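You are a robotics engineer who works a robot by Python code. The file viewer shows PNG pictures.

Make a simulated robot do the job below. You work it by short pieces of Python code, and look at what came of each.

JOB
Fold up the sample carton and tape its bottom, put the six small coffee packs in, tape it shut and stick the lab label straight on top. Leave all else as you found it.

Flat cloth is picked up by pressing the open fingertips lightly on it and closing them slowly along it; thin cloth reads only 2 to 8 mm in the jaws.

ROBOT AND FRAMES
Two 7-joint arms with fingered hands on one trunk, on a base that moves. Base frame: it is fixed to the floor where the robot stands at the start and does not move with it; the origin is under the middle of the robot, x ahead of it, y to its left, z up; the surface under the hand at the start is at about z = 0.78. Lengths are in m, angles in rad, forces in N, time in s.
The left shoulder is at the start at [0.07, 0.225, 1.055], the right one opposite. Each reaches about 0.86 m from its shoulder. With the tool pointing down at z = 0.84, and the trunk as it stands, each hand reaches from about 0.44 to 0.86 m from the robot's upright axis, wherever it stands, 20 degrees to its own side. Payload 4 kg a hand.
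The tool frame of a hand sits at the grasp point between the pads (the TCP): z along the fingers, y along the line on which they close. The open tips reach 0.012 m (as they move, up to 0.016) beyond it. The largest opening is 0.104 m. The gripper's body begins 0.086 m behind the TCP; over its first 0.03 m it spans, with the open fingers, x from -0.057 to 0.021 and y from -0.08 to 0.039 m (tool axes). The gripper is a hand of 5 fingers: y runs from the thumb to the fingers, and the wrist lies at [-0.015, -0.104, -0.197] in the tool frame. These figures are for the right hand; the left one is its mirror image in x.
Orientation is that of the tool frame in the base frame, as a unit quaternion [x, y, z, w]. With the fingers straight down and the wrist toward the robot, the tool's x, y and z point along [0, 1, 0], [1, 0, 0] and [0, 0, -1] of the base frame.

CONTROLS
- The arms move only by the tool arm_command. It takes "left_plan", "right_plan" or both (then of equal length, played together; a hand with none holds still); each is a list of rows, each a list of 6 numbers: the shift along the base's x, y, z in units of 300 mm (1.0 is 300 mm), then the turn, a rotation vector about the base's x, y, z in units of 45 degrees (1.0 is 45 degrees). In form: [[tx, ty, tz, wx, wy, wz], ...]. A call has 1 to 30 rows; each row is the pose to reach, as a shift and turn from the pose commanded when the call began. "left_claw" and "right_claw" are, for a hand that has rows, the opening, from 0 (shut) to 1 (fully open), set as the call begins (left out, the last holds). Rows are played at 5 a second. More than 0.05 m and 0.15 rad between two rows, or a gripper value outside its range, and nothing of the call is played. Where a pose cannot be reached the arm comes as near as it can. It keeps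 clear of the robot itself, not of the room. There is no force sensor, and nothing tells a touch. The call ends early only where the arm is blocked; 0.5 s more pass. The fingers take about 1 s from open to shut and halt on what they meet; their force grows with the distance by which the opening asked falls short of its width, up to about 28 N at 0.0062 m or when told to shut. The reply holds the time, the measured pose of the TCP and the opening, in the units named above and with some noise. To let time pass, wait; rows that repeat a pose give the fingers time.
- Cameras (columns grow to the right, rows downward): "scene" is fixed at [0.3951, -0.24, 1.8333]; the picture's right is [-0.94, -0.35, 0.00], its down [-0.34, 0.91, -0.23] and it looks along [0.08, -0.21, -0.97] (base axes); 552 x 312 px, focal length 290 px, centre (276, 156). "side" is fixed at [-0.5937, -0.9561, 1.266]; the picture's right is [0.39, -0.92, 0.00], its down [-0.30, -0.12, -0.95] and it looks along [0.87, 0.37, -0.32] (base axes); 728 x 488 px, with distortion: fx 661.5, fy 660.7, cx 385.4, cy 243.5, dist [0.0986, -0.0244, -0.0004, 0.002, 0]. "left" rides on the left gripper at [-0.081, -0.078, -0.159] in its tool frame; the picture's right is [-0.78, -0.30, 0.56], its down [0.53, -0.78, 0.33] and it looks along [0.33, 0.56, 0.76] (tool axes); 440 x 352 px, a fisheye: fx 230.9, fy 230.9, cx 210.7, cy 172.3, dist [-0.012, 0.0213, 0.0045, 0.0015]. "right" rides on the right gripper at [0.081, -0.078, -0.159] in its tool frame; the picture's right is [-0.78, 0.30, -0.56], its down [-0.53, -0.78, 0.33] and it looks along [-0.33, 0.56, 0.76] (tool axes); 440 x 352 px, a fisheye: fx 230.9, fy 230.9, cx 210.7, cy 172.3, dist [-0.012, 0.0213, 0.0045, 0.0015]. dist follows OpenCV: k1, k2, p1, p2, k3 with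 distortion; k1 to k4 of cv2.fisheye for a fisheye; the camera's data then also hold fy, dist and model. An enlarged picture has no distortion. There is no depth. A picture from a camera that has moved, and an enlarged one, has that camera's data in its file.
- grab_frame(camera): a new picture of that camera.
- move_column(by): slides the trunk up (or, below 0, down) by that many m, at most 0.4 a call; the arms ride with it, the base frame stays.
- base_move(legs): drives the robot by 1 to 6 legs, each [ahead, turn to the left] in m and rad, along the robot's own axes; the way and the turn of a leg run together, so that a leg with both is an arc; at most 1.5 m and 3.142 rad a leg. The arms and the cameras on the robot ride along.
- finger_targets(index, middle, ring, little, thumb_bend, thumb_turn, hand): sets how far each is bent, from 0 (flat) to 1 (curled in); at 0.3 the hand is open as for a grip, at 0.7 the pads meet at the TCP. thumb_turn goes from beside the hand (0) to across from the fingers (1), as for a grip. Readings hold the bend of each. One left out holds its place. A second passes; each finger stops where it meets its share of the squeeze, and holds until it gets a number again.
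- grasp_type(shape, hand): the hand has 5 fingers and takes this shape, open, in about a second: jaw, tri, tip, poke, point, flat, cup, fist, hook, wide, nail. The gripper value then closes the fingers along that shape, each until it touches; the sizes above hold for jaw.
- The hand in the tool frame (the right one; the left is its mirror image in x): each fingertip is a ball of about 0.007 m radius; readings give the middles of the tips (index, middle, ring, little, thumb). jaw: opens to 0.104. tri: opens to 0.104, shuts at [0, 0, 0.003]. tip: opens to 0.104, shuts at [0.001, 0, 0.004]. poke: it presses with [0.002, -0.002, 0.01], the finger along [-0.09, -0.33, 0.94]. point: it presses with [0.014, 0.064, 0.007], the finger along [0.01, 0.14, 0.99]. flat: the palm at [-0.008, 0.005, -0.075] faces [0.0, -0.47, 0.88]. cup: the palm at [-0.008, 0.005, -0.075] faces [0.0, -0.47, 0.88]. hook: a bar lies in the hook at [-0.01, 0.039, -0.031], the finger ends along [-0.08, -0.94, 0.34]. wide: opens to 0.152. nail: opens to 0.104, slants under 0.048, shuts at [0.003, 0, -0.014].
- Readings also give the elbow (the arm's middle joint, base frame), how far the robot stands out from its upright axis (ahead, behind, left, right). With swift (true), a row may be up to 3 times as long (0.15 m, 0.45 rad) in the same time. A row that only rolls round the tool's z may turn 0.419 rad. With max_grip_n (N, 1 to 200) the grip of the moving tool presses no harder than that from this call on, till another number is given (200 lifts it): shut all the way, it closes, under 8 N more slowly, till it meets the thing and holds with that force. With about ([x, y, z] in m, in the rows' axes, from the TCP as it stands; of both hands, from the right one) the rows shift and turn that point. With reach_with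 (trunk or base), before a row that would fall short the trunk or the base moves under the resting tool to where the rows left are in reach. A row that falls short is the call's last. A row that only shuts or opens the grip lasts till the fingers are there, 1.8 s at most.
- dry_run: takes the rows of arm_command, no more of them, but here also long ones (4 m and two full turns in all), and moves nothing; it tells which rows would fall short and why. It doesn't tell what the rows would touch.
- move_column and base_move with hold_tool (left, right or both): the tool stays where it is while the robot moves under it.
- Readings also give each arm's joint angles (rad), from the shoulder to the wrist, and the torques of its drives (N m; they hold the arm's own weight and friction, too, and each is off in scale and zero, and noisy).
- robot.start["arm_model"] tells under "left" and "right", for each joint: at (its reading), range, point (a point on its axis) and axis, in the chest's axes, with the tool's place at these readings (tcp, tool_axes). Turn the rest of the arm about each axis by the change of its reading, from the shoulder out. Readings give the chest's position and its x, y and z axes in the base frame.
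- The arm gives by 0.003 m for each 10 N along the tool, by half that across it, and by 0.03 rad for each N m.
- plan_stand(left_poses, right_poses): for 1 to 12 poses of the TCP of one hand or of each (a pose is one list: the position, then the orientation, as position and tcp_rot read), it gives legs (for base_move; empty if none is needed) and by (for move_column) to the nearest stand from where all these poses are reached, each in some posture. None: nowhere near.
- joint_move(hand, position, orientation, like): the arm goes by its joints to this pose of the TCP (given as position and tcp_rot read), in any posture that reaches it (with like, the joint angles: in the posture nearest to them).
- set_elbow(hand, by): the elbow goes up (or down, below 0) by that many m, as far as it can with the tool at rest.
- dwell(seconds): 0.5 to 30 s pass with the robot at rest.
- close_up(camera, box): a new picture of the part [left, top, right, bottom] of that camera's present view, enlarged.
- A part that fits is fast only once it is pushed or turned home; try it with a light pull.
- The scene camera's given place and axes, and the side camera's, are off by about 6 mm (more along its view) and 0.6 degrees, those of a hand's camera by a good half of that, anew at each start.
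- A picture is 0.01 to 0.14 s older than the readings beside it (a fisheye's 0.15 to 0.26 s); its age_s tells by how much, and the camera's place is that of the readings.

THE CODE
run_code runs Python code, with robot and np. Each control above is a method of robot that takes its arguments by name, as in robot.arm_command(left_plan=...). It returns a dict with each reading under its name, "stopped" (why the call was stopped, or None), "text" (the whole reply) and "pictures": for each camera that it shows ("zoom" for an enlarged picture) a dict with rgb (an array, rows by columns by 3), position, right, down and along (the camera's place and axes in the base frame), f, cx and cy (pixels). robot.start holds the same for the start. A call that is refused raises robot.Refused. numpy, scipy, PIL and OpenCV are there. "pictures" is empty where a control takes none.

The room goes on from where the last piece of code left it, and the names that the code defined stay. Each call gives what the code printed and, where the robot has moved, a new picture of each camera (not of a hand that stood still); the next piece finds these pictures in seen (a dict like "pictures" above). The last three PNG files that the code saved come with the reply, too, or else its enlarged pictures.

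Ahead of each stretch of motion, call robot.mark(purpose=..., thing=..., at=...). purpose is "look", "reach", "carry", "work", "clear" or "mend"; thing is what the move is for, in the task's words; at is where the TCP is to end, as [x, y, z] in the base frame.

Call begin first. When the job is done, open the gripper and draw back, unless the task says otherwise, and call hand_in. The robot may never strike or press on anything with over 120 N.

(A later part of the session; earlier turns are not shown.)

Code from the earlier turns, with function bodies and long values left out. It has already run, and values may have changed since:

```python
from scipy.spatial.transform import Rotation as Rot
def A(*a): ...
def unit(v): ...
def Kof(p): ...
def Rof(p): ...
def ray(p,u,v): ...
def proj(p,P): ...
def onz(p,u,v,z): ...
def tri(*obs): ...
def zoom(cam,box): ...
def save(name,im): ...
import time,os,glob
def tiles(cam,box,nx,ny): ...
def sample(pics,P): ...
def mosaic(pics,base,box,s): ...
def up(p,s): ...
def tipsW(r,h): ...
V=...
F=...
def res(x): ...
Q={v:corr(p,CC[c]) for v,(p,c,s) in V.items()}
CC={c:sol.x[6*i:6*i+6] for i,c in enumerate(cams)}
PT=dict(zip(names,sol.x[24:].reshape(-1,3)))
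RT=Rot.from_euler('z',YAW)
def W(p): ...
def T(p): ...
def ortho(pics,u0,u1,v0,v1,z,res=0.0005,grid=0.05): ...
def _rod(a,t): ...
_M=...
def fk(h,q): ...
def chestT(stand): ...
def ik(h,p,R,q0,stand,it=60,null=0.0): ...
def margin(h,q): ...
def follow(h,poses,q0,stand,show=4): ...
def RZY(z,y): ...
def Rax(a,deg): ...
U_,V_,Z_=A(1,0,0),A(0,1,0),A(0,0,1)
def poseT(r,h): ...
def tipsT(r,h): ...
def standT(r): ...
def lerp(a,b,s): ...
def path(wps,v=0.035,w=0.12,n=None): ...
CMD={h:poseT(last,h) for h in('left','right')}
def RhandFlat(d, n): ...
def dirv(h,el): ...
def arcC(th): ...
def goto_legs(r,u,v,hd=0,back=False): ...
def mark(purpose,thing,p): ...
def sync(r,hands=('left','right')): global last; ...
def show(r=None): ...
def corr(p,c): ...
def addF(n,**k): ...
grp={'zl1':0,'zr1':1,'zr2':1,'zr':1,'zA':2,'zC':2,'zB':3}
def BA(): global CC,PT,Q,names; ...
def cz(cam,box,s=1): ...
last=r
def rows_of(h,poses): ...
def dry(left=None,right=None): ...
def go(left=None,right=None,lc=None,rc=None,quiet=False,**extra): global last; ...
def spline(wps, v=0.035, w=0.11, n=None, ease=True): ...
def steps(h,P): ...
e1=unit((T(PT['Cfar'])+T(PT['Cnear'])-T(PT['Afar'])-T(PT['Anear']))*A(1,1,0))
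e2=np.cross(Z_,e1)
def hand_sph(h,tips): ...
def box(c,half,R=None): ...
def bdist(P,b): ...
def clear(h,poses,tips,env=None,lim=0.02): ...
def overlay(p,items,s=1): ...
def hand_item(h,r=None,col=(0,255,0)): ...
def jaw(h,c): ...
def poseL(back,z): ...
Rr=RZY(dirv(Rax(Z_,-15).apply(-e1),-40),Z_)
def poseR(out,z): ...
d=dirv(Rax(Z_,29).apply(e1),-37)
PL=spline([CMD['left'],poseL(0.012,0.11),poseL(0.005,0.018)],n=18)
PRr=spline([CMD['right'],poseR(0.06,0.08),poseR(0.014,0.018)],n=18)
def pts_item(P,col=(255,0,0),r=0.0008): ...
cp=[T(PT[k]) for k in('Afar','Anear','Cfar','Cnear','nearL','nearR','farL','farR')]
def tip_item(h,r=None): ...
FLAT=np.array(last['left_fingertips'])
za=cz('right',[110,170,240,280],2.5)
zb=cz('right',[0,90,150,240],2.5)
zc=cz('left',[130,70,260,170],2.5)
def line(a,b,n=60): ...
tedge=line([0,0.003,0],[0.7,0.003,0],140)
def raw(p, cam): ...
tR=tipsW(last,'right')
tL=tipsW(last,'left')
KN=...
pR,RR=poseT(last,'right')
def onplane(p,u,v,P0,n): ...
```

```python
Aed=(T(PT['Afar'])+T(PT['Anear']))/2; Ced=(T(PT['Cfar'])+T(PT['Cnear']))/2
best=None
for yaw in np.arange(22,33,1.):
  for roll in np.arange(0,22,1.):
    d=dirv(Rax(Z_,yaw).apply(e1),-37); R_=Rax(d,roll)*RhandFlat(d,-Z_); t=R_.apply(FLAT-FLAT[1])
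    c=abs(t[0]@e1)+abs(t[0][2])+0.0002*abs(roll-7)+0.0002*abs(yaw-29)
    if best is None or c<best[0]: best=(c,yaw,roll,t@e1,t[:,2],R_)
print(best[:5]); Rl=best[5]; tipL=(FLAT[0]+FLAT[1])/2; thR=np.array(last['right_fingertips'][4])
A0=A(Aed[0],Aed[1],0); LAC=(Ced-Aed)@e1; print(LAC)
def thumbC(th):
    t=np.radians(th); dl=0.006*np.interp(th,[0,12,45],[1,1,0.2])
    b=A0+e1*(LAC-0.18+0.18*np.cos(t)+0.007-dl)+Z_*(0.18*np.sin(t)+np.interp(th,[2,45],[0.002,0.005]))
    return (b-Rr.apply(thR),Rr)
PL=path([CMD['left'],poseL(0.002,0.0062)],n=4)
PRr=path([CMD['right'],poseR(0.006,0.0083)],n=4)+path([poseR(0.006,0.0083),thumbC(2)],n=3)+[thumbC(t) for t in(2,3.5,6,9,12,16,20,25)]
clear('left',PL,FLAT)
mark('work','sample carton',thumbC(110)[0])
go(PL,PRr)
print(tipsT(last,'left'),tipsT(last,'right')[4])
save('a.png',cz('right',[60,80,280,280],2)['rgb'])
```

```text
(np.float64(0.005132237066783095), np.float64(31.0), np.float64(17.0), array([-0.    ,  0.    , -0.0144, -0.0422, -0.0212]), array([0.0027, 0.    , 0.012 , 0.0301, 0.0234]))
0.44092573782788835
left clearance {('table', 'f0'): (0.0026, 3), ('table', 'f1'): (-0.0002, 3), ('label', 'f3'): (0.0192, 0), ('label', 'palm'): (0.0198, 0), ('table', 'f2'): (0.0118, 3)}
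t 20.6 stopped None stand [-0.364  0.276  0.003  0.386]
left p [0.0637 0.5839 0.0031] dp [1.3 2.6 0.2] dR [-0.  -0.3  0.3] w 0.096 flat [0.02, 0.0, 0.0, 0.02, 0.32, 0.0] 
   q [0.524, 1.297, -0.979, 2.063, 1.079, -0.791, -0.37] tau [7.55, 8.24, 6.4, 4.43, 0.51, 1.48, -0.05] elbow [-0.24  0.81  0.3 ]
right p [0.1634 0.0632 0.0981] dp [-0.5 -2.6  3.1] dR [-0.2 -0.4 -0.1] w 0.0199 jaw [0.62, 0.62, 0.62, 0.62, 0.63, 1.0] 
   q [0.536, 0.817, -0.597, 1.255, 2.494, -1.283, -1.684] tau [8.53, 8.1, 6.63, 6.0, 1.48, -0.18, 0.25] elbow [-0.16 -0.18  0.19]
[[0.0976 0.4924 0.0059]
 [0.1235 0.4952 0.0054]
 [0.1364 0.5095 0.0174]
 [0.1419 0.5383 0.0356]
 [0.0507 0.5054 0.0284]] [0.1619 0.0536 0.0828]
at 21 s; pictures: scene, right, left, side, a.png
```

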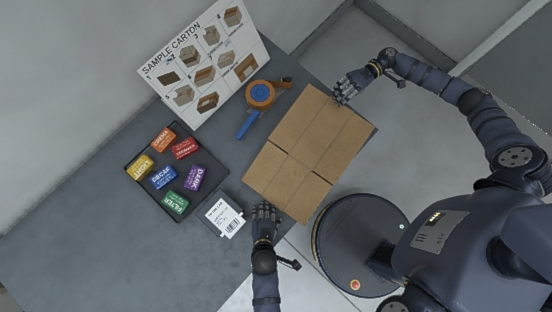

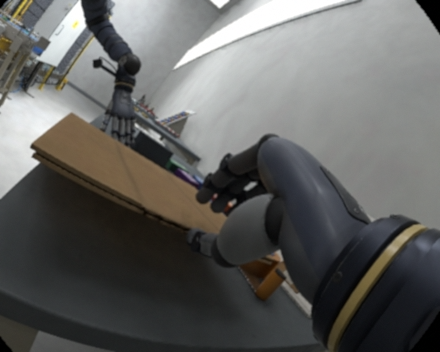

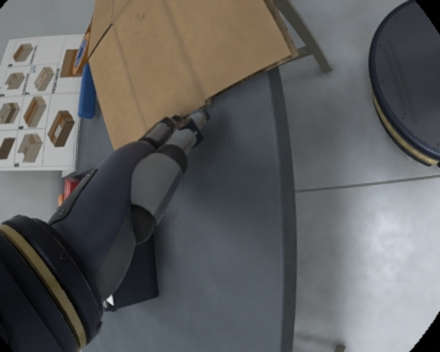

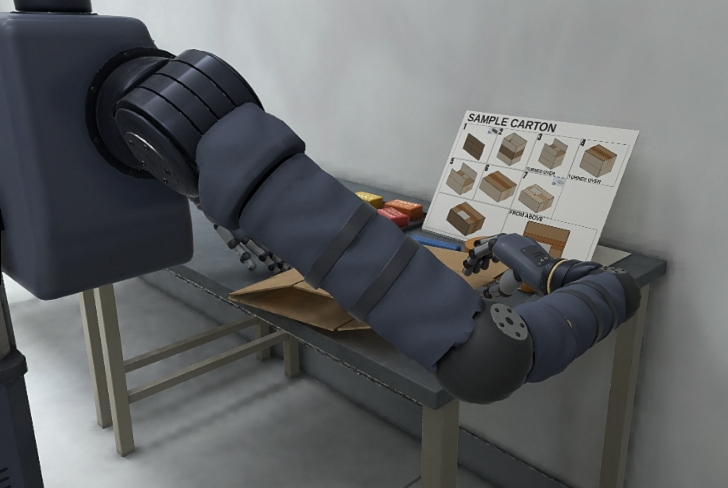

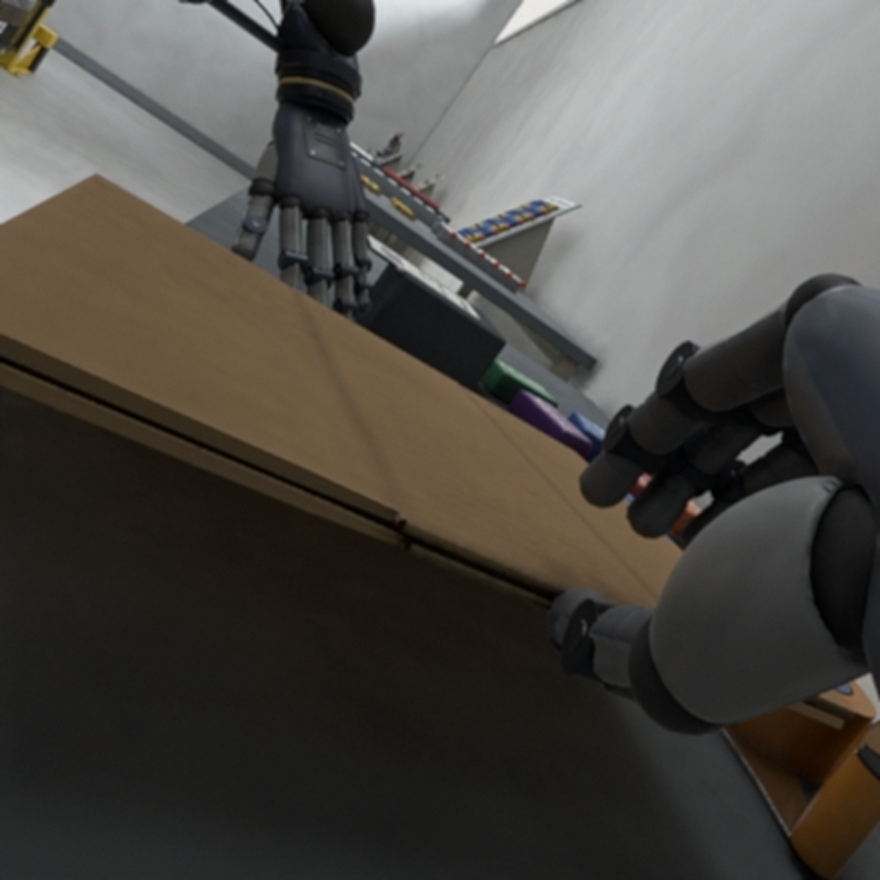

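```python
LOG=[robot.start,last]
za=cz('side',[215,250,395,350],1.6); zb=cz('scene',[230,70,390,235],2)
save('a.png',overlay(za,[tip_item('left')])); save('b.png',overlay(zb,[tip_item('left'),tip_item('right')]))
```

```text
at 21 s; pictures: a.png, b.png
```

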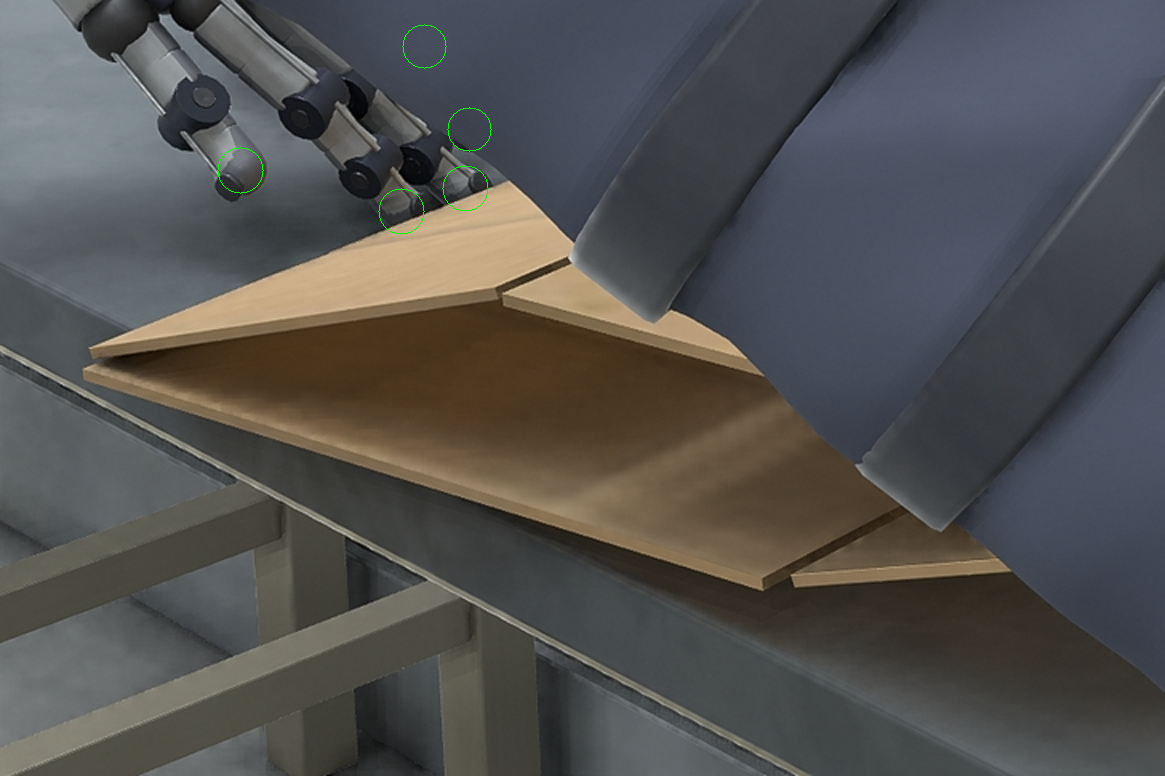

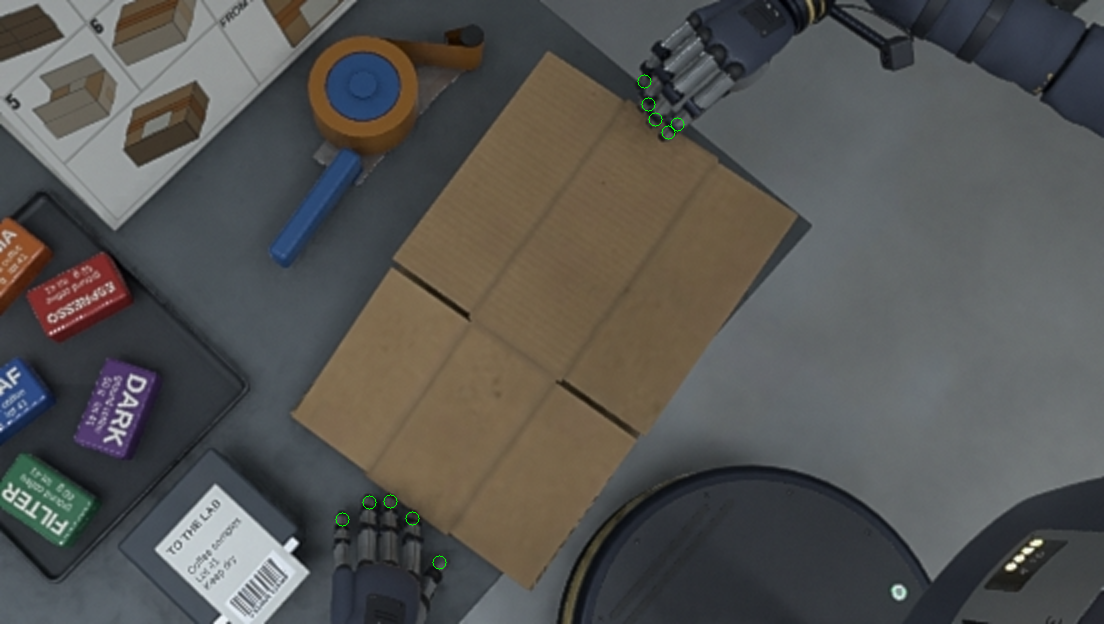

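```python
Pn=T(PT['nearL'])
for nm,uv in(('A top',(91,348)),('A bot',(84,380)),('D',(496,289)),('B bot',(763,589)),('B2',(793,586))):
    X=onplane(za,*uv,Pn,e2); print(nm,X,'s',(X-A0)@e1)
print(T(tri((za,496,289),(zb,636,437))[0]),T(tri((za,91,348),(zb,531,589))[0]))
# gravity model from readings taken with free hands
def tau_feat(h,q):
    x,R,pts,axs=fk(h,q); m=_M[h]; cols=[]
    Rs=[];Rc=np.eye(3)
    for i in range(7):
        Rc=_rod(Rc@m['ax'][i],q[i]-m['at'][i])@Rc; Rs.append(Rc)
    gz=A(0,0,9.81); sg=1 if h=='right' else -1
    for i in (2,3,5,6):
        c=np.array([axs[j]@np.cross(pts[i]-pts[j],gz) if j<=i else 0 for j in range(7)]); cols.append(c)
    for loc in (A(0,0,1),A(0,1,0),A(sg,0,0)):
        cols.append(np.array([axs[j]@np.cross(R@loc,gz) for j in range(7)]))
    return np.array(cols).T
FREE=[('left',[1.37,-0.077,-0.696,1.368,0.426,-1.967,0.77],[18.35,0.9,4.5,3.13,-0.51,0.66,-0.05]),('right',[0.77,2.094,-0.337,2.0,1.993,-1.204,0.227],[1.43,12.8,8.4,-4.18,-0.12,0.55,0.06]),
('left',[0.574,1.286,-0.955,2.03,1.283,-0.876,-0.379],[8.98,11.18,7.33,2.81,0.06,0.85,0.02]),('right',[0.578,0.728,-0.63,0.93,2.487,-1.464,-1.861],[9.97,11.97,6.31,4.09,1.13,-0.14,0.14])]
SIG=A(.5,.5,.35,.3,.1,.08,.06)
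def fitg():
    global GP
    X=np.vstack([tau_feat(h,np.array(q))/SIG[:,None] for h,q,t in FREE]); y=np.concatenate([np.array(t)/SIG for h,q,t in FREE])
    GP=np.linalg.lstsq(X,y,rcond=1e-4)[0]; return ((y-X@GP).reshape(-1,7)*SIG).round(2)
print(fitg(),GP)
def force(h,r=None,at=None):
    r=r or last; q=np.array(r[h+'_joint angles']); x,R,pts,axs=fk(h,q); dt=np.array(r[h+'_joint torques'])-tau_feat(h,q)@GP
    c,Rc=chestT(standT(r)); P=x if at is None else Rc.T@(at-c)
    J=np.cross(axs,P-pts); f=np.linalg.lstsq(J/SIG[:,None],dt/SIG,rcond=None)[0]
    return (Rc@f).round(1),(dt-J@f).round(2)   # force the hand exerts
print(force('right',at=tipsT(last,'right')[4]),force('left',at=tipsT(last,'left')[:2].mean(0)))
```

```text
A top [-0.0275  0.4645  0.0088] s -0.0015318837370536188
A bot [-0.0281  0.4687 -0.002 ] s -0.005748617246742889
D [-0.0077  0.304   0.0688] s 0.16021392919896282
B bot [0.003  0.2168 0.0133] s 0.24809863112935598
B2 [0.0042 0.207  0.0172] s 0.25791691342259737
[-0.0049  0.3055  0.0677] [-0.0273  0.4649  0.0085]
[[-2.14  2.14  0.   -0.09  0.    0.07 -0.07]
 [-0.35  2.49  1.87 -0.51  0.02 -0.24  0.04]
 [-0.17  0.88  0.42  0.21 -0.11  0.18 -0.02]
 [-4.43  2.83  1.18  0.19  0.16  0.15  0.11]] [1.5788 2.7954 1.0833 1.0863 0.0185 0.0464 0.0028]
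(array([-0.8,  4. ,  0.3]), array([-5.02,  0.73,  1.2 ,  0.69,  0.22,  0.2 ,  0.14])) (array([ 1.3, -5.3, -1.6]), array([-0.94,  0.47,  0.1 , -0.12, -0.04,  0.08, -0.09]))
at 21 s; pictures: none, as the robot has not moved
```

```python
def wallAD(th):
    t=np.radians(th); d=e1*np.cos(t)+Z_*np.sin(t)
    return box(A0-e1*0.003+d*0.09+Z_*0.003,[0.14,0.09,0.0015],Rot.from_matrix(np.array([e2,d,np.cross(e2,d)]).T))
for th in(110,115,120): clear('left',[CMD['left']],FLAT,{'AD%d'%th:wallAD(th)},0.03)
PRr=[thumbC(t) for t in(30,36,43,50,58,66,74,82,90,97,104,110,114,116,116,112,106,99,92,88)]
print(steps('right',PRr)); dry(None,PRr)
go(None,PRr)
print(tipsT(last,'left'),tipsT(last,'right')[4])
save('a.png',cz('right',[20,40,300,300],2)['rgb']); save('b.png',cz('side',[215,170,455,370],1.6)['rgb'])
```

```text
left clearance {('AD110', 'f0'): (-0.0044, 0), ('AD110', 'palm'): (0.0244, 0), ('AD110', 'f1'): (-0.0035, 0), ('AD110', 'f2'): (0.0059, 0), ('AD110', 'f3'): (0.0251, 0), ('AD110', 'thumb'): (0.0084, 0)}
left clearance {('AD115', 'f0'): (-0.005, 0), ('AD115', 'palm'): (0.0171, 0), ('AD115', 'f1'): (-0.0039, 0), ('AD115', 'f2'): (0.0041, 0), ('AD115', 'f3'): (0.0185, 0), ('AD115', 'thumb'): (0.0055, 0), ('AD115', 'wrist'): (0.0156, 0), ('AD115', 'cam'): (0.0213, 0)}
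left clearance {('AD120', 'f0'): (-0.0083, 0), ('AD120', 'palm'): (0.0095, 0), ('AD120', 'f1'): (-0.0042, 0), ('AD120', 'f2'): (0.0003, 0), ('AD120', 'f3'): (0.0117, 0), ('AD120', 'thumb'): (0.0024, 0), ('AD120', 'wrist'): (0.0004, 0), ('AD120', 'cam'): (0.0121, 0)}
(np.float64(0.0251), 0.0)
every row is in reach
right fingertips at the last pose, as now bent (base frame): [[0.373, -0.555, 0.992], [0.388, -0.564, 0.992], [0.4, -0.574, 0.995], [0.41, -0.589, 1.005], [0.366, -0.578, 0.966]]
t 25.1 stopped None stand [-0.364  0.275  0.003  0.385]
left p [0.063  0.5815 0.0038] dp [0.6 0.1 0.9] dR [-0.  -0.1 -0.2] w 0.096 flat [0.0, 0.0, 0.0, 0.02, 0.32, 0.0] 
   q [0.527, 1.293, -0.979, 2.065, 1.082, -0.799, -0.375] tau [8.18, 11.13, 6.97, 2.38, 0.05, 0.84, -0.02] elbow [-0.23  0.82  0.3 ]
right p [0.1445 0.2183 0.2018] dp [-0.6 -0.3  1.6] dR [-0.1 -0.3  0.1] w 0.0197 jaw [0.62, 0.62, 0.62, 0.62, 0.62, 1.0] 
   q [0.668, 0.768, -0.726, 1.728, 2.306, -0.829, -1.265] tau [9.47, 6.15, 8.27, 3.63, 0.77, 0.25, 0.11] elbow [-0.13 -0.17  0.2 ]
[[0.0965 0.4879 0.0083]
 [0.1218 0.4898 0.0069]
 [0.1352 0.5065 0.018 ]
 [0.1421 0.5339 0.0361]
 [0.0495 0.5031 0.0292]] [0.1429 0.2086 0.1865]
at 25 s; pictures: scene, right, side, a.png, b.png
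```

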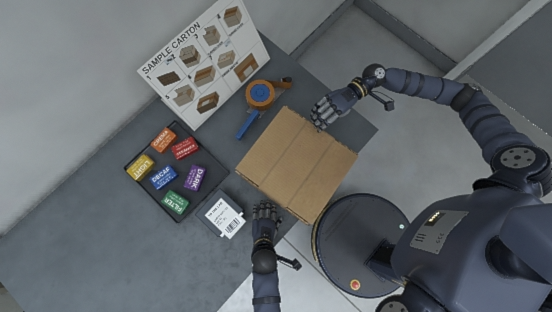

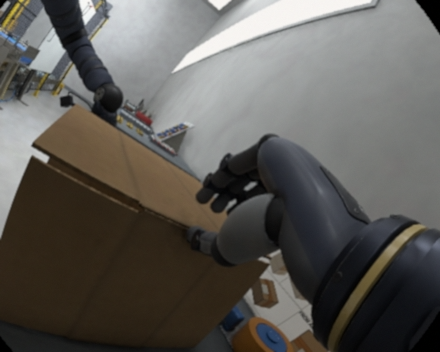

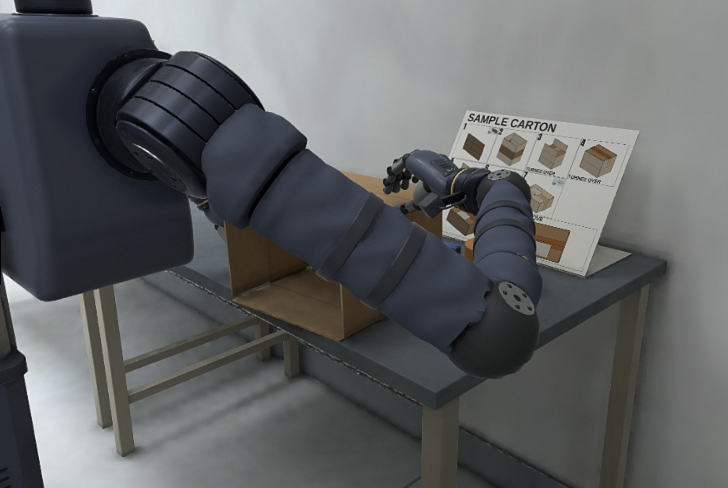

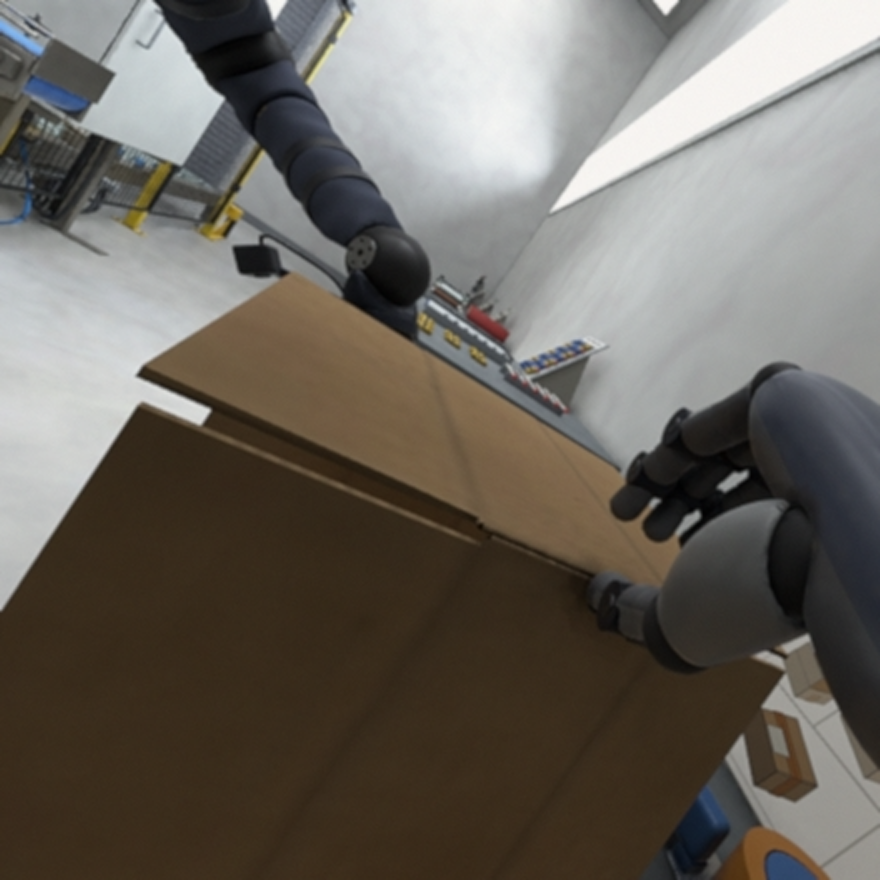

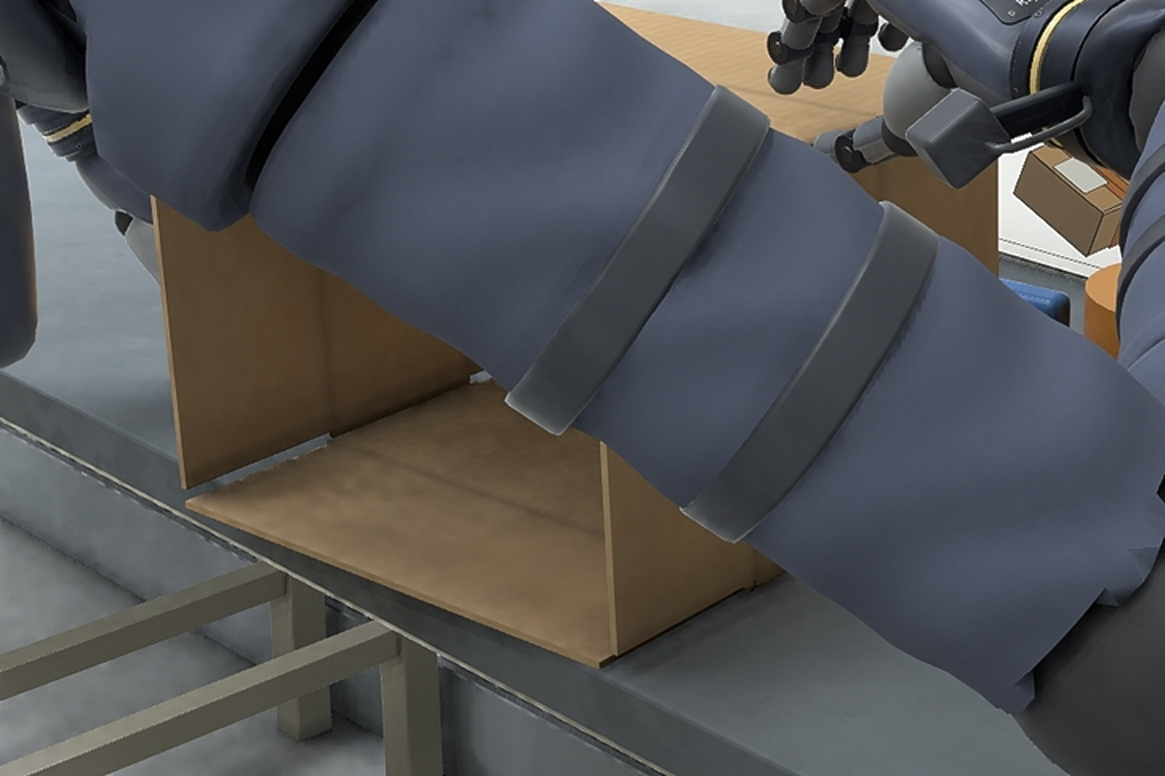

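```python
za=cz('right',[110,180,240,270],2.5); zb=cz('scene',[230,90,370,235],2.2); zs_=cz('side',[215,170,455,370],1.6)
save('a.png',overlay(za,[tip_item('right')])); save('b.png',overlay(zb,[tip_item('right'),tip_item('left')]))
for nm,uv in(('A',(185,488)),('AD up',(151,198)),('B',(616,654)),('BC up',(607,446))):
    X=onplane(zs_,*uv,Pn,e2); print(nm,X,'s',(X-A0)@e1)
print((tipsT(last,'right')[4]-A0)@e1)
```

```text
A [-0.0264  0.4555  0.0078] s 0.007593469050958628
AD up [-0.0274  0.463   0.1456] s 2.0761802495697352e-05
B [0.0057 0.1945 0.0076] s 0.2704957627851097
BC up [0.0054 0.1971 0.0969] s 0.26795775582727926
0.27330090433063053
at 25 s; pictures: a.png, b.png
```

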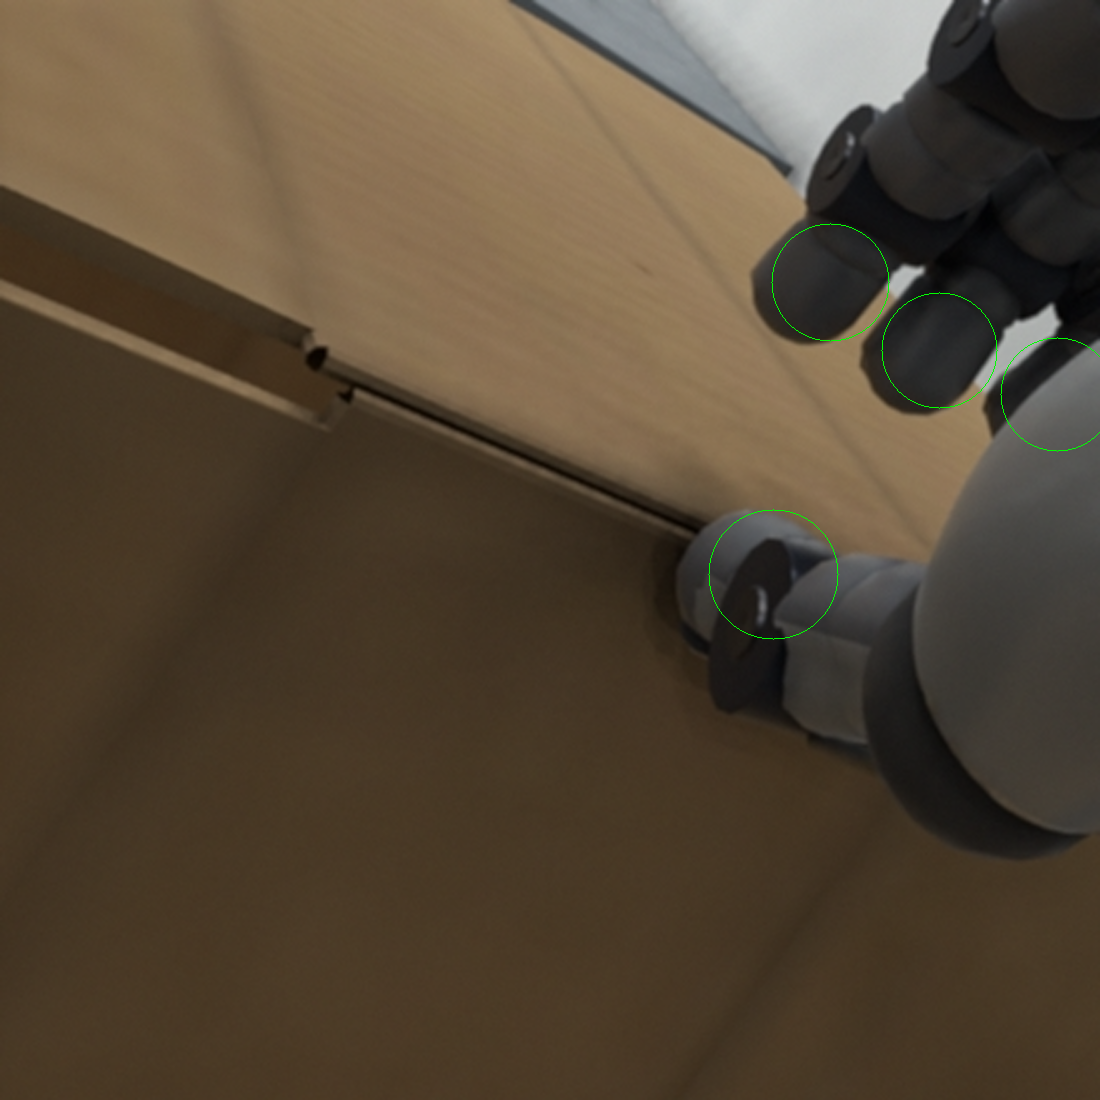

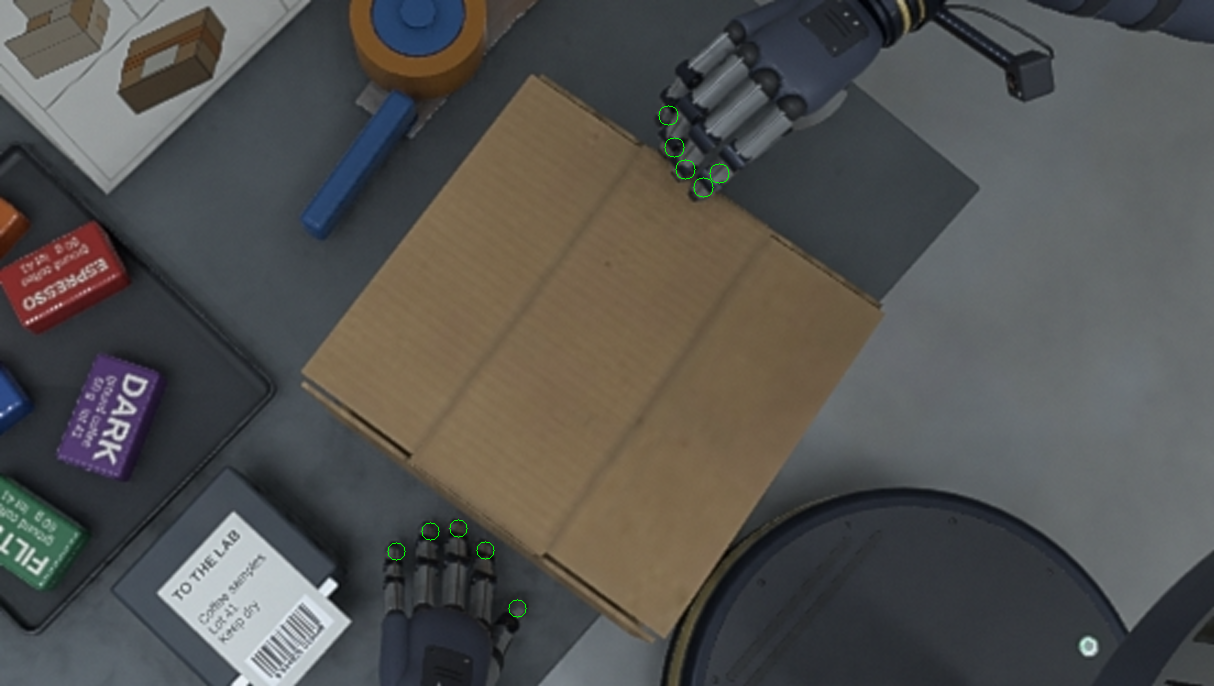

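```python
PRr=[thumbC(t) for t in(85,81,76,71,66)]
mark('clear','sample carton',PRr[-1][0])
go(None,PRr)
za=cz('right',[40,80,260,300],2); zs_=cz('side',[215,150,455,370],1.6); zb=cz('scene',[230,90,370,235],2.2)
save('a.png',za['rgb']); save('b.png',zs_['rgb']); save('c.png',zb['rgb'])
```

```text
t 26.6 stopped None stand [-0.364  0.275  0.003  0.385]
left p [0.063  0.5815 0.0038] dp [0.6 0.1 0.9] dR [ 0.  -0.1 -0. ] w 0.096 flat [0.0, 0.0, 0.0, 0.02, 0.32, 0.0] 
   q [0.527, 1.293, -0.979, 2.065, 1.082, -0.798, -0.375] tau [8.23, 11.05, 6.49, 2.65, -0.07, 0.78, 0.0] elbow [-0.23  0.82  0.3 ]
right p [0.1524 0.1511 0.187 ] dp [-0.9 -1.   2.2] dR [-0.1 -0.3  0.1] w 0.0197 jaw [0.62, 0.62, 0.62, 0.62, 0.62, 1.0] 
   q [0.604, 0.836, -0.628, 1.618, 2.414, -0.997, -1.391] tau [9.47, 8.4, 8.46, 3.76, 0.91, 0.17, 0.13] elbow [-0.15 -0.19  0.21]
at 27 s; pictures: scene, right, side, a.png, b.png, c.png
```

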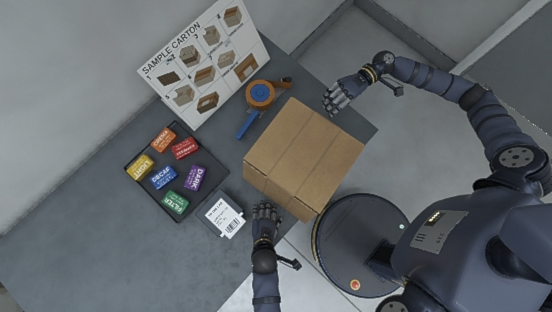

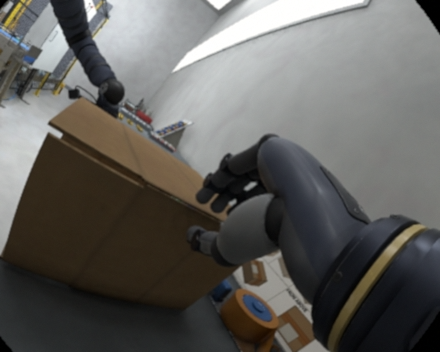

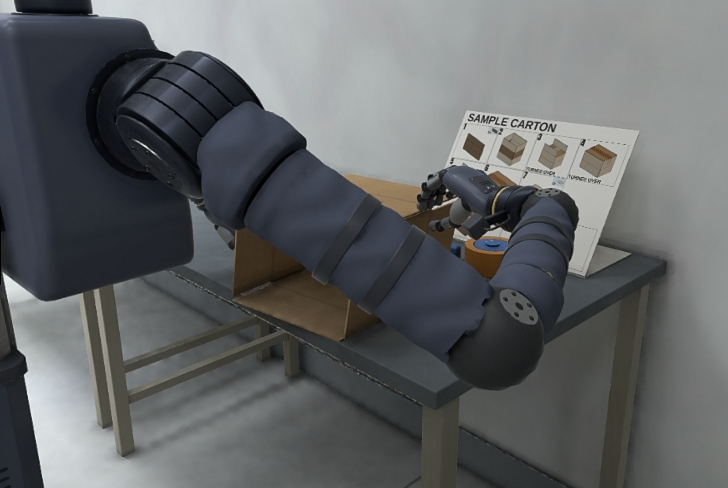

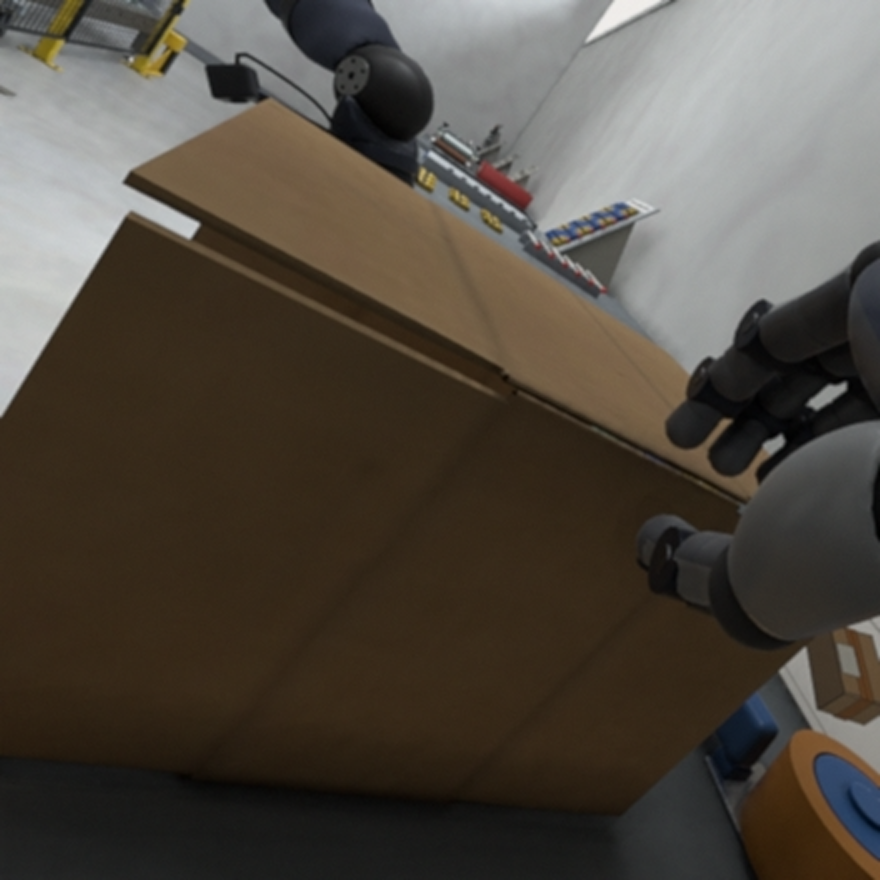

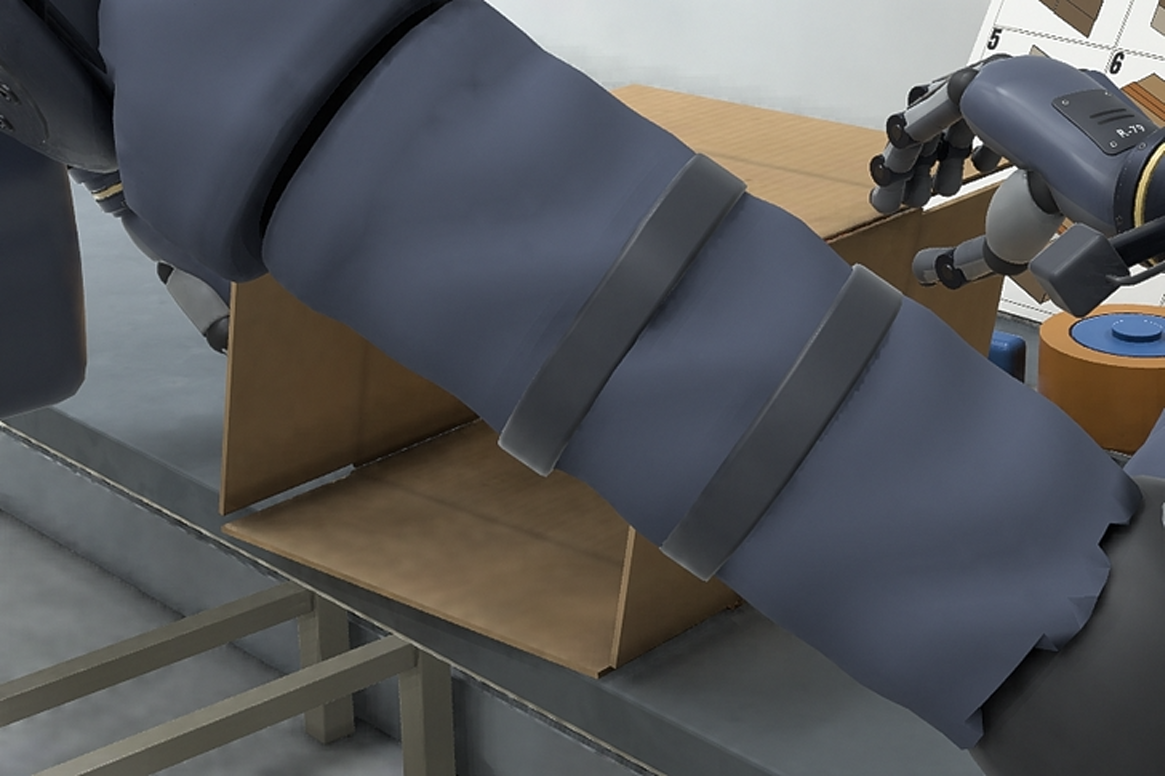

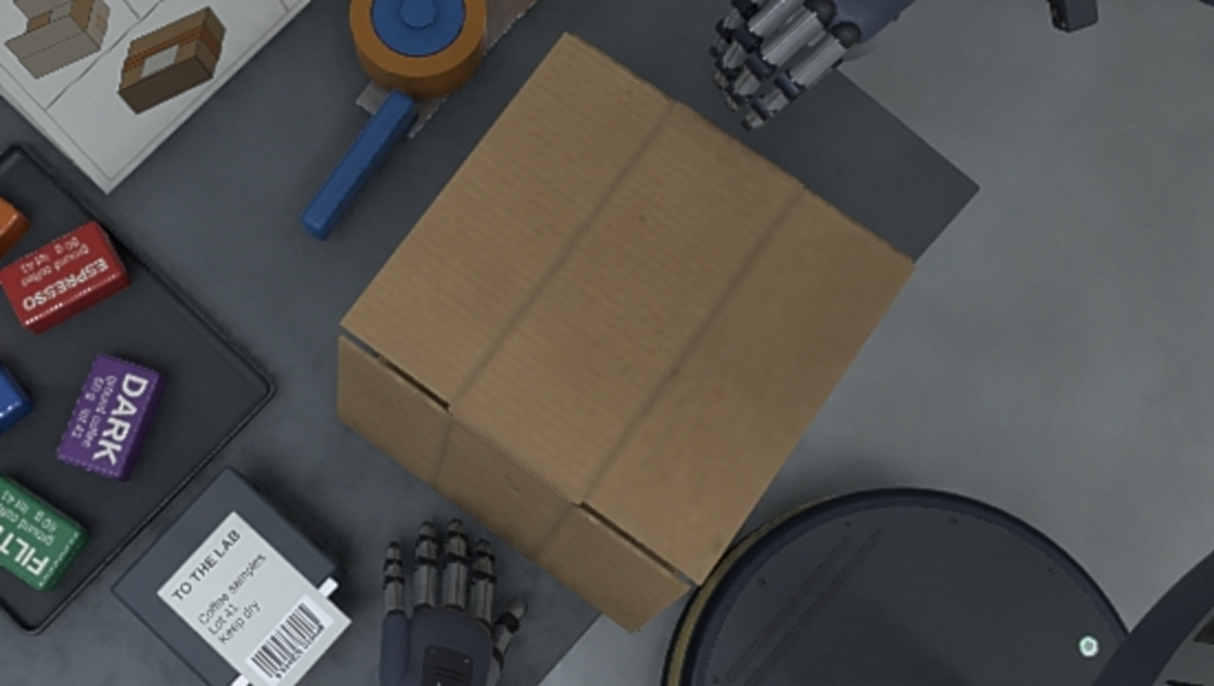

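```python
for nm,uv in(('A',(222,514)),('AD up',(232,284)),('B',(617,666)),('BC up',(634,531))):
    X=onplane(zs_,*uv,Pn,e2); print(nm,X,'s',(X-A0)@e1)
for nm,a,b in(('top nearR',(zb,914,265),(za,127,172)),('top nearL',(zb,695,586),(za,270,100)),('wall nearR',(zb,803,187),(za,506,374)),('top farL',(zb,341,323),(zs_,633,85))):
    X,e=tri(a,b); X=T(X); print(nm,X,e,'s %.4f t %.4f'%((X-A0)@e1,(X-A0)@e2))
for uv in[(341,323),(567,32),(914,265),(695,586),(449,411),(581,506),(672,101),(803,187)]:
    X=T(onz(zb,*uv,0.78+0.184)); print(uv,'s %.4f t %.4f'%((X-A0)@e1,(X-A0)@e2))
def boxaxes(g):
    b2=Rax(Z_,g).apply(U_); b1=Rax(Z_,g).apply(V_); return b1,b2
def gunpose(roller,phi,g):
    b1,b2=boxaxes(g); f=np.radians(phi); X=-np.cos(f)*b1-np.sin(f)*Z_; Y=-np.sin(f)*b1+np.cos(f)*Z_
    return (roller-0.223*X+0.0357*Y, RZY(b2,Y))
def taperun(c,g,H):
    b1,b2=boxaxes(g); c=A(c[0],c[1],0)
    w=[(-0.146,H-0.04,90),(-0.146,H+0.012,88),(0,H+0.012,70),(0.146,H+0.012,45),(0.146,H-0.045,45),(0.146,H-0.05,70)]
    return path([gunpose(c+b1*s+Z_*z,ph,g) for s,z,ph in w],v=0.05,w=0.2)
def best_follow(h,poses,stand,seeds):
    best=None
    for q0 in seeds:
        q,e,_=ik(h,*poses[0],q0,stand,it=120,null=0.15)
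        if e>0.002: continue
        q,worst,out=follow(h,poses,q,stand,show=0); m=min(margin(h,o[0]).min() for o in out)
        sc=m-50*worst
        if best is None or sc>best[0]: best=(round(sc,2),round(worst,4),np.array([o[0] for o in out]).min(0).round(2),np.array([o[0] for o in out]).max(0).round(2))
    return best
seeds=[[0.6,0.8,-0.6,1.6,1.0,-0.5,0],[0.5,0.4,0,1.8,0,0,0]]
for g in(7,25,40):
  for st in[(-0.364,0.275,0,0.5),(-0.45,0.275,0,0.5),(-0.40,0.42,0,0.5)]:
    print(g,st,best_follow('right',taperun((0.17,0.26),g,0.195),st,seeds))
```

```text
A [-0.0263  0.4548  0.008 ] s 0.008277241973053306
AD up [-0.0237  0.4335  0.1344] s 0.02973681494342175
B [0.006  0.1922 0.0079] s 0.2728275088842235
BC up [0.0074 0.1811 0.0757] s 0.28400383140111596
top nearR [0.0068 0.1671 0.1817] [0.0015, 0.0015] s 0.2979 t -0.1408
top nearL [-0.0239  0.4221  0.1811] [0.0012, 0.0012] s 0.0410 t -0.1400
wall nearR [0.0961 0.1758 0.1813] [0.0004, 0.0004] s 0.3001 t -0.0511
top farL [0.2556 0.4534 0.1828] [0.0008, 0.0008] s 0.0442 t 0.1412
(341, 323) s 0.0446 t 0.1415
(567, 32) s 0.2980 t 0.1408
(914, 265) s 0.2967 t -0.1391
(695, 586) s 0.0406 t -0.1385
(449, 411) s 0.0393 t 0.0504
(581, 506) s 0.0395 t -0.0527
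(672, 101) s 0.2985 t 0.0542
(803, 187) s 0.2991 t -0.0508
7 (-0.364, 0.275, 0, 0.5) (np.float64(-4.56), np.float64(0.0916), array([ 0.11, -0.38, -1.52,  1.05, -1.61, -1.96,  2.09]), array([ 0.77, -0.12, -0.33,  2.25, -1.05, -1.04,  2.58]))
7 (-0.45, 0.275, 0, 0.5) (np.float64(-4.95), np.float64(0.0994), array([ 0.33, -0.38, -1.51,  0.89, -1.44, -1.85,  2.17]), array([ 1.  , -0.13, -0.23,  1.96, -0.97, -0.96,  2.75]))
7 (-0.4, 0.42, 0, 0.5) (np.float64(0.13), np.float64(0.0001), array([ 0.16, -0.27, -1.15,  1.34, -1.7 , -1.51,  1.61]), array([ 0.45, -0.13,  0.26,  2.22, -0.46, -0.73,  2.43]))
25 (-0.364, 0.275, 0, 0.5) (np.float64(0.04), np.float64(0.0), array([ 0.16, -0.35, -1.49,  1.36, -1.67, -1.55,  1.81]), array([ 0.51, -0.09, -0.13,  2.19, -0.51, -0.8 ,  2.43]))
25 (-0.45, 0.275, 0, 0.5) (np.float64(0.05), np.float64(0.0001), array([ 0.35, -0.35, -1.41,  1.19, -1.53, -1.47,  1.82]), array([ 0.67, -0.12, -0.05,  1.9 , -0.51, -0.69,  2.54]))
25 (-0.4, 0.42, 0, 0.5) (np.float64(0.12), np.float64(0.0002), array([-0.12, -0.27, -1.09,  1.82, -1.83, -1.11,  1.26]), array([ 0.39,  0.02,  0.35,  2.26,  0.13, -0.5 ,  2.36]))
40 (-0.364, 0.275, 0, 0.5) (np.float64(0.19), np.float64(0.0001), array([-0.11, -0.2 , -1.36,  1.77, -1.84, -1.1 ,  1.39]), array([ 0.35, -0.06,  0.01,  2.23,  0.03, -0.6 ,  2.36]))
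40 (-0.45, 0.275, 0, 0.5) (np.float64(0.14), np.float64(0.0001), array([ 0.08, -0.26, -1.22,  1.65, -1.73, -1.01,  1.34]), array([ 0.56, -0.09,  0.07,  1.99,  0.06, -0.53,  2.43]))
40 (-0.4, 0.42, 0, 0.5) (np.float64(0.04), np.float64(0.0), array([-0.61, -0.36, -0.64,  1.8 , -0.75, -0.73,  0.62]), array([0.44, 0.24, 0.17, 2.37, 0.49, 0.34, 1.36]))
at 27 s; pictures: none, as the robot has not moved
```

```python
Xg0=A(np.sin(np.radians(9)),-np.cos(np.radians(9)),0); Yg0=np.cross(Z_,Xg0); HUB=T(PT['hub'])*A(1,1,0)
Gpick=(HUB-0.118*Xg0-0.024*Yg0+Z_*0.026,RZY(-Z_,Yg0))
def mir(h,t): return np.array(t)*(A(-1,1,1) if h=='right' else 1)   # FLAT is for the left hand
def wallgrip(h,c,b1,dirn,ang=18,gap=0.0,half=0.134):
    n=b1 if h=='right' else -b1; a=np.radians(ang); d=unit(dirn)*np.cos(a)+n*np.sin(a); R=RhandFlat(d,n)
    tip=mir(h,(FLAT[0]+FLAT[1]+FLAT[2])/3); return (c-n*(half+0.007+gap)-R.apply(tip),R)
def flipP(h,c,g):
    b1,b2=boxaxes(g); return [wallgrip(h,A(c[0],c[1],z),b1,dirv(b2,-a)) for a,z in((0,0.14),(20,0.18),(45,0.2),(70,0.16),(90,0.06))]
out=[]; t0=time.time()
for g in(15,25,35):
  for su in(-0.40,-0.34):
    for sv in(0.40,0.50):
      for hd in(-15,0,15):
        c=(0.15,0.28); st=(su,sv,np.radians(hd),0.45)
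        a=best_follow('right',taperun(c,g,0.195)[::2],st,seeds[:1]); b=best_follow('right',[Gpick],st[:3]+(0.35,),seeds[:1]); f=best_follow('right',flipP('right',c,g),st[:3]+(0.35,),seeds[:1]); fl=best_follow('left',flipP('left',c,g),st[:3]+(0.35,),seeds[:1])
        print(g,su,sv,hd,[None if x is None else float(x[0]) for x in(a,b,f,fl)])
print(time.time()-t0)
```

```text
15 -0.4 0.4 -15 [-0.16, None, 0.24, -2.02]
15 -0.4 0.4 0 [0.12, 0.36, 0.28, 0.06]
15 -0.4 0.4 15 [-0.04, 0.82, 0.11, 0.11]
15 -0.4 0.5 -15 [0.13, None, -0.74, 0.1]
15 -0.4 0.5 0 [0.13, 0.58, 0.11, 0.11]
15 -0.4 0.5 15 [-1.03, 0.91, -6.36, 0.11]
15 -0.34 0.4 -15 [0.02, 0.08, 0.33, -6.1]
15 -0.34 0.4 0 [0.01, 0.54, -0.38, -1.43]
15 -0.34 0.4 15 [None, 0.72, -5.23, 0.08]
15 -0.34 0.5 -15 [0.15, 0.32, 0.16, -0.33]
15 -0.34 0.5 0 [-0.92, 0.75, 0.16, 0.11]
15 -0.34 0.5 15 [-3.17, 0.82, -4.56, 0.08]
25 -0.4 0.4 -15 [0.11, None, -1.02, -1.55]
25 -0.4 0.4 0 [0.16, 0.36, 0.15, 0.08]
25 -0.4 0.4 15 [-0.38, 0.82, 0.15, 0.07]
25 -0.4 0.5 -15 [0.14, None, -2.19, -3.09]
25 -0.4 0.5 0 [0.06, 0.58, -0.16, 0.07]
25 -0.4 0.5 15 [-1.85, 0.91, -3.34, 0.04]
25 -0.34 0.4 -15 [0.15, 0.08, 0.19, -4.54]
25 -0.34 0.4 0 [-0.26, 0.54, 0.22, -0.86]
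25 -0.34 0.4 15 [None, 0.72, 0.17, -6.21]
25 -0.34 0.5 -15 [0.08, 0.32, -0.02, -0.91]
25 -0.34 0.5 0 [-1.82, 0.75, 0.11, -0.01]
25 -0.34 0.5 15 [-3.93, 0.82, 0.17, -0.05]
35 -0.4 0.4 -15 [0.17, None, -2.49, -3.7]
35 -0.4 0.4 0 [0.11, 0.36, -0.34, -0.47]
35 -0.4 0.4 15 [-1.38, 0.82, 0.09, 0.04]
35 -0.4 0.5 -15 [0.1, None, None, -0.24]
35 -0.4 0.5 0 [-0.58, 0.58, -1.45, -0.18]
35 -0.4 0.5 15 [-2.7, 0.91, 0.03, -1.01]
35 -0.34 0.4 -15 [0.13, 0.08, -0.28, -3.02]
35 -0.34 0.4 0 [-1.03, 0.54, 0.09, -3.5]
35 -0.34 0.4 15 [-3.31, 0.72, 0.06, -5.29]
35 -0.34 0.5 -15 [-0.4, 0.32, -1.27, -0.94]
35 -0.34 0.5 0 [-2.48, 0.75, 0.03, -0.63]
35 -0.34 0.5 15 [-4.09, 0.82, 0.03, -5.12]
15.121927261352539
at 27 s; pictures: none, as the robot has not moved
```

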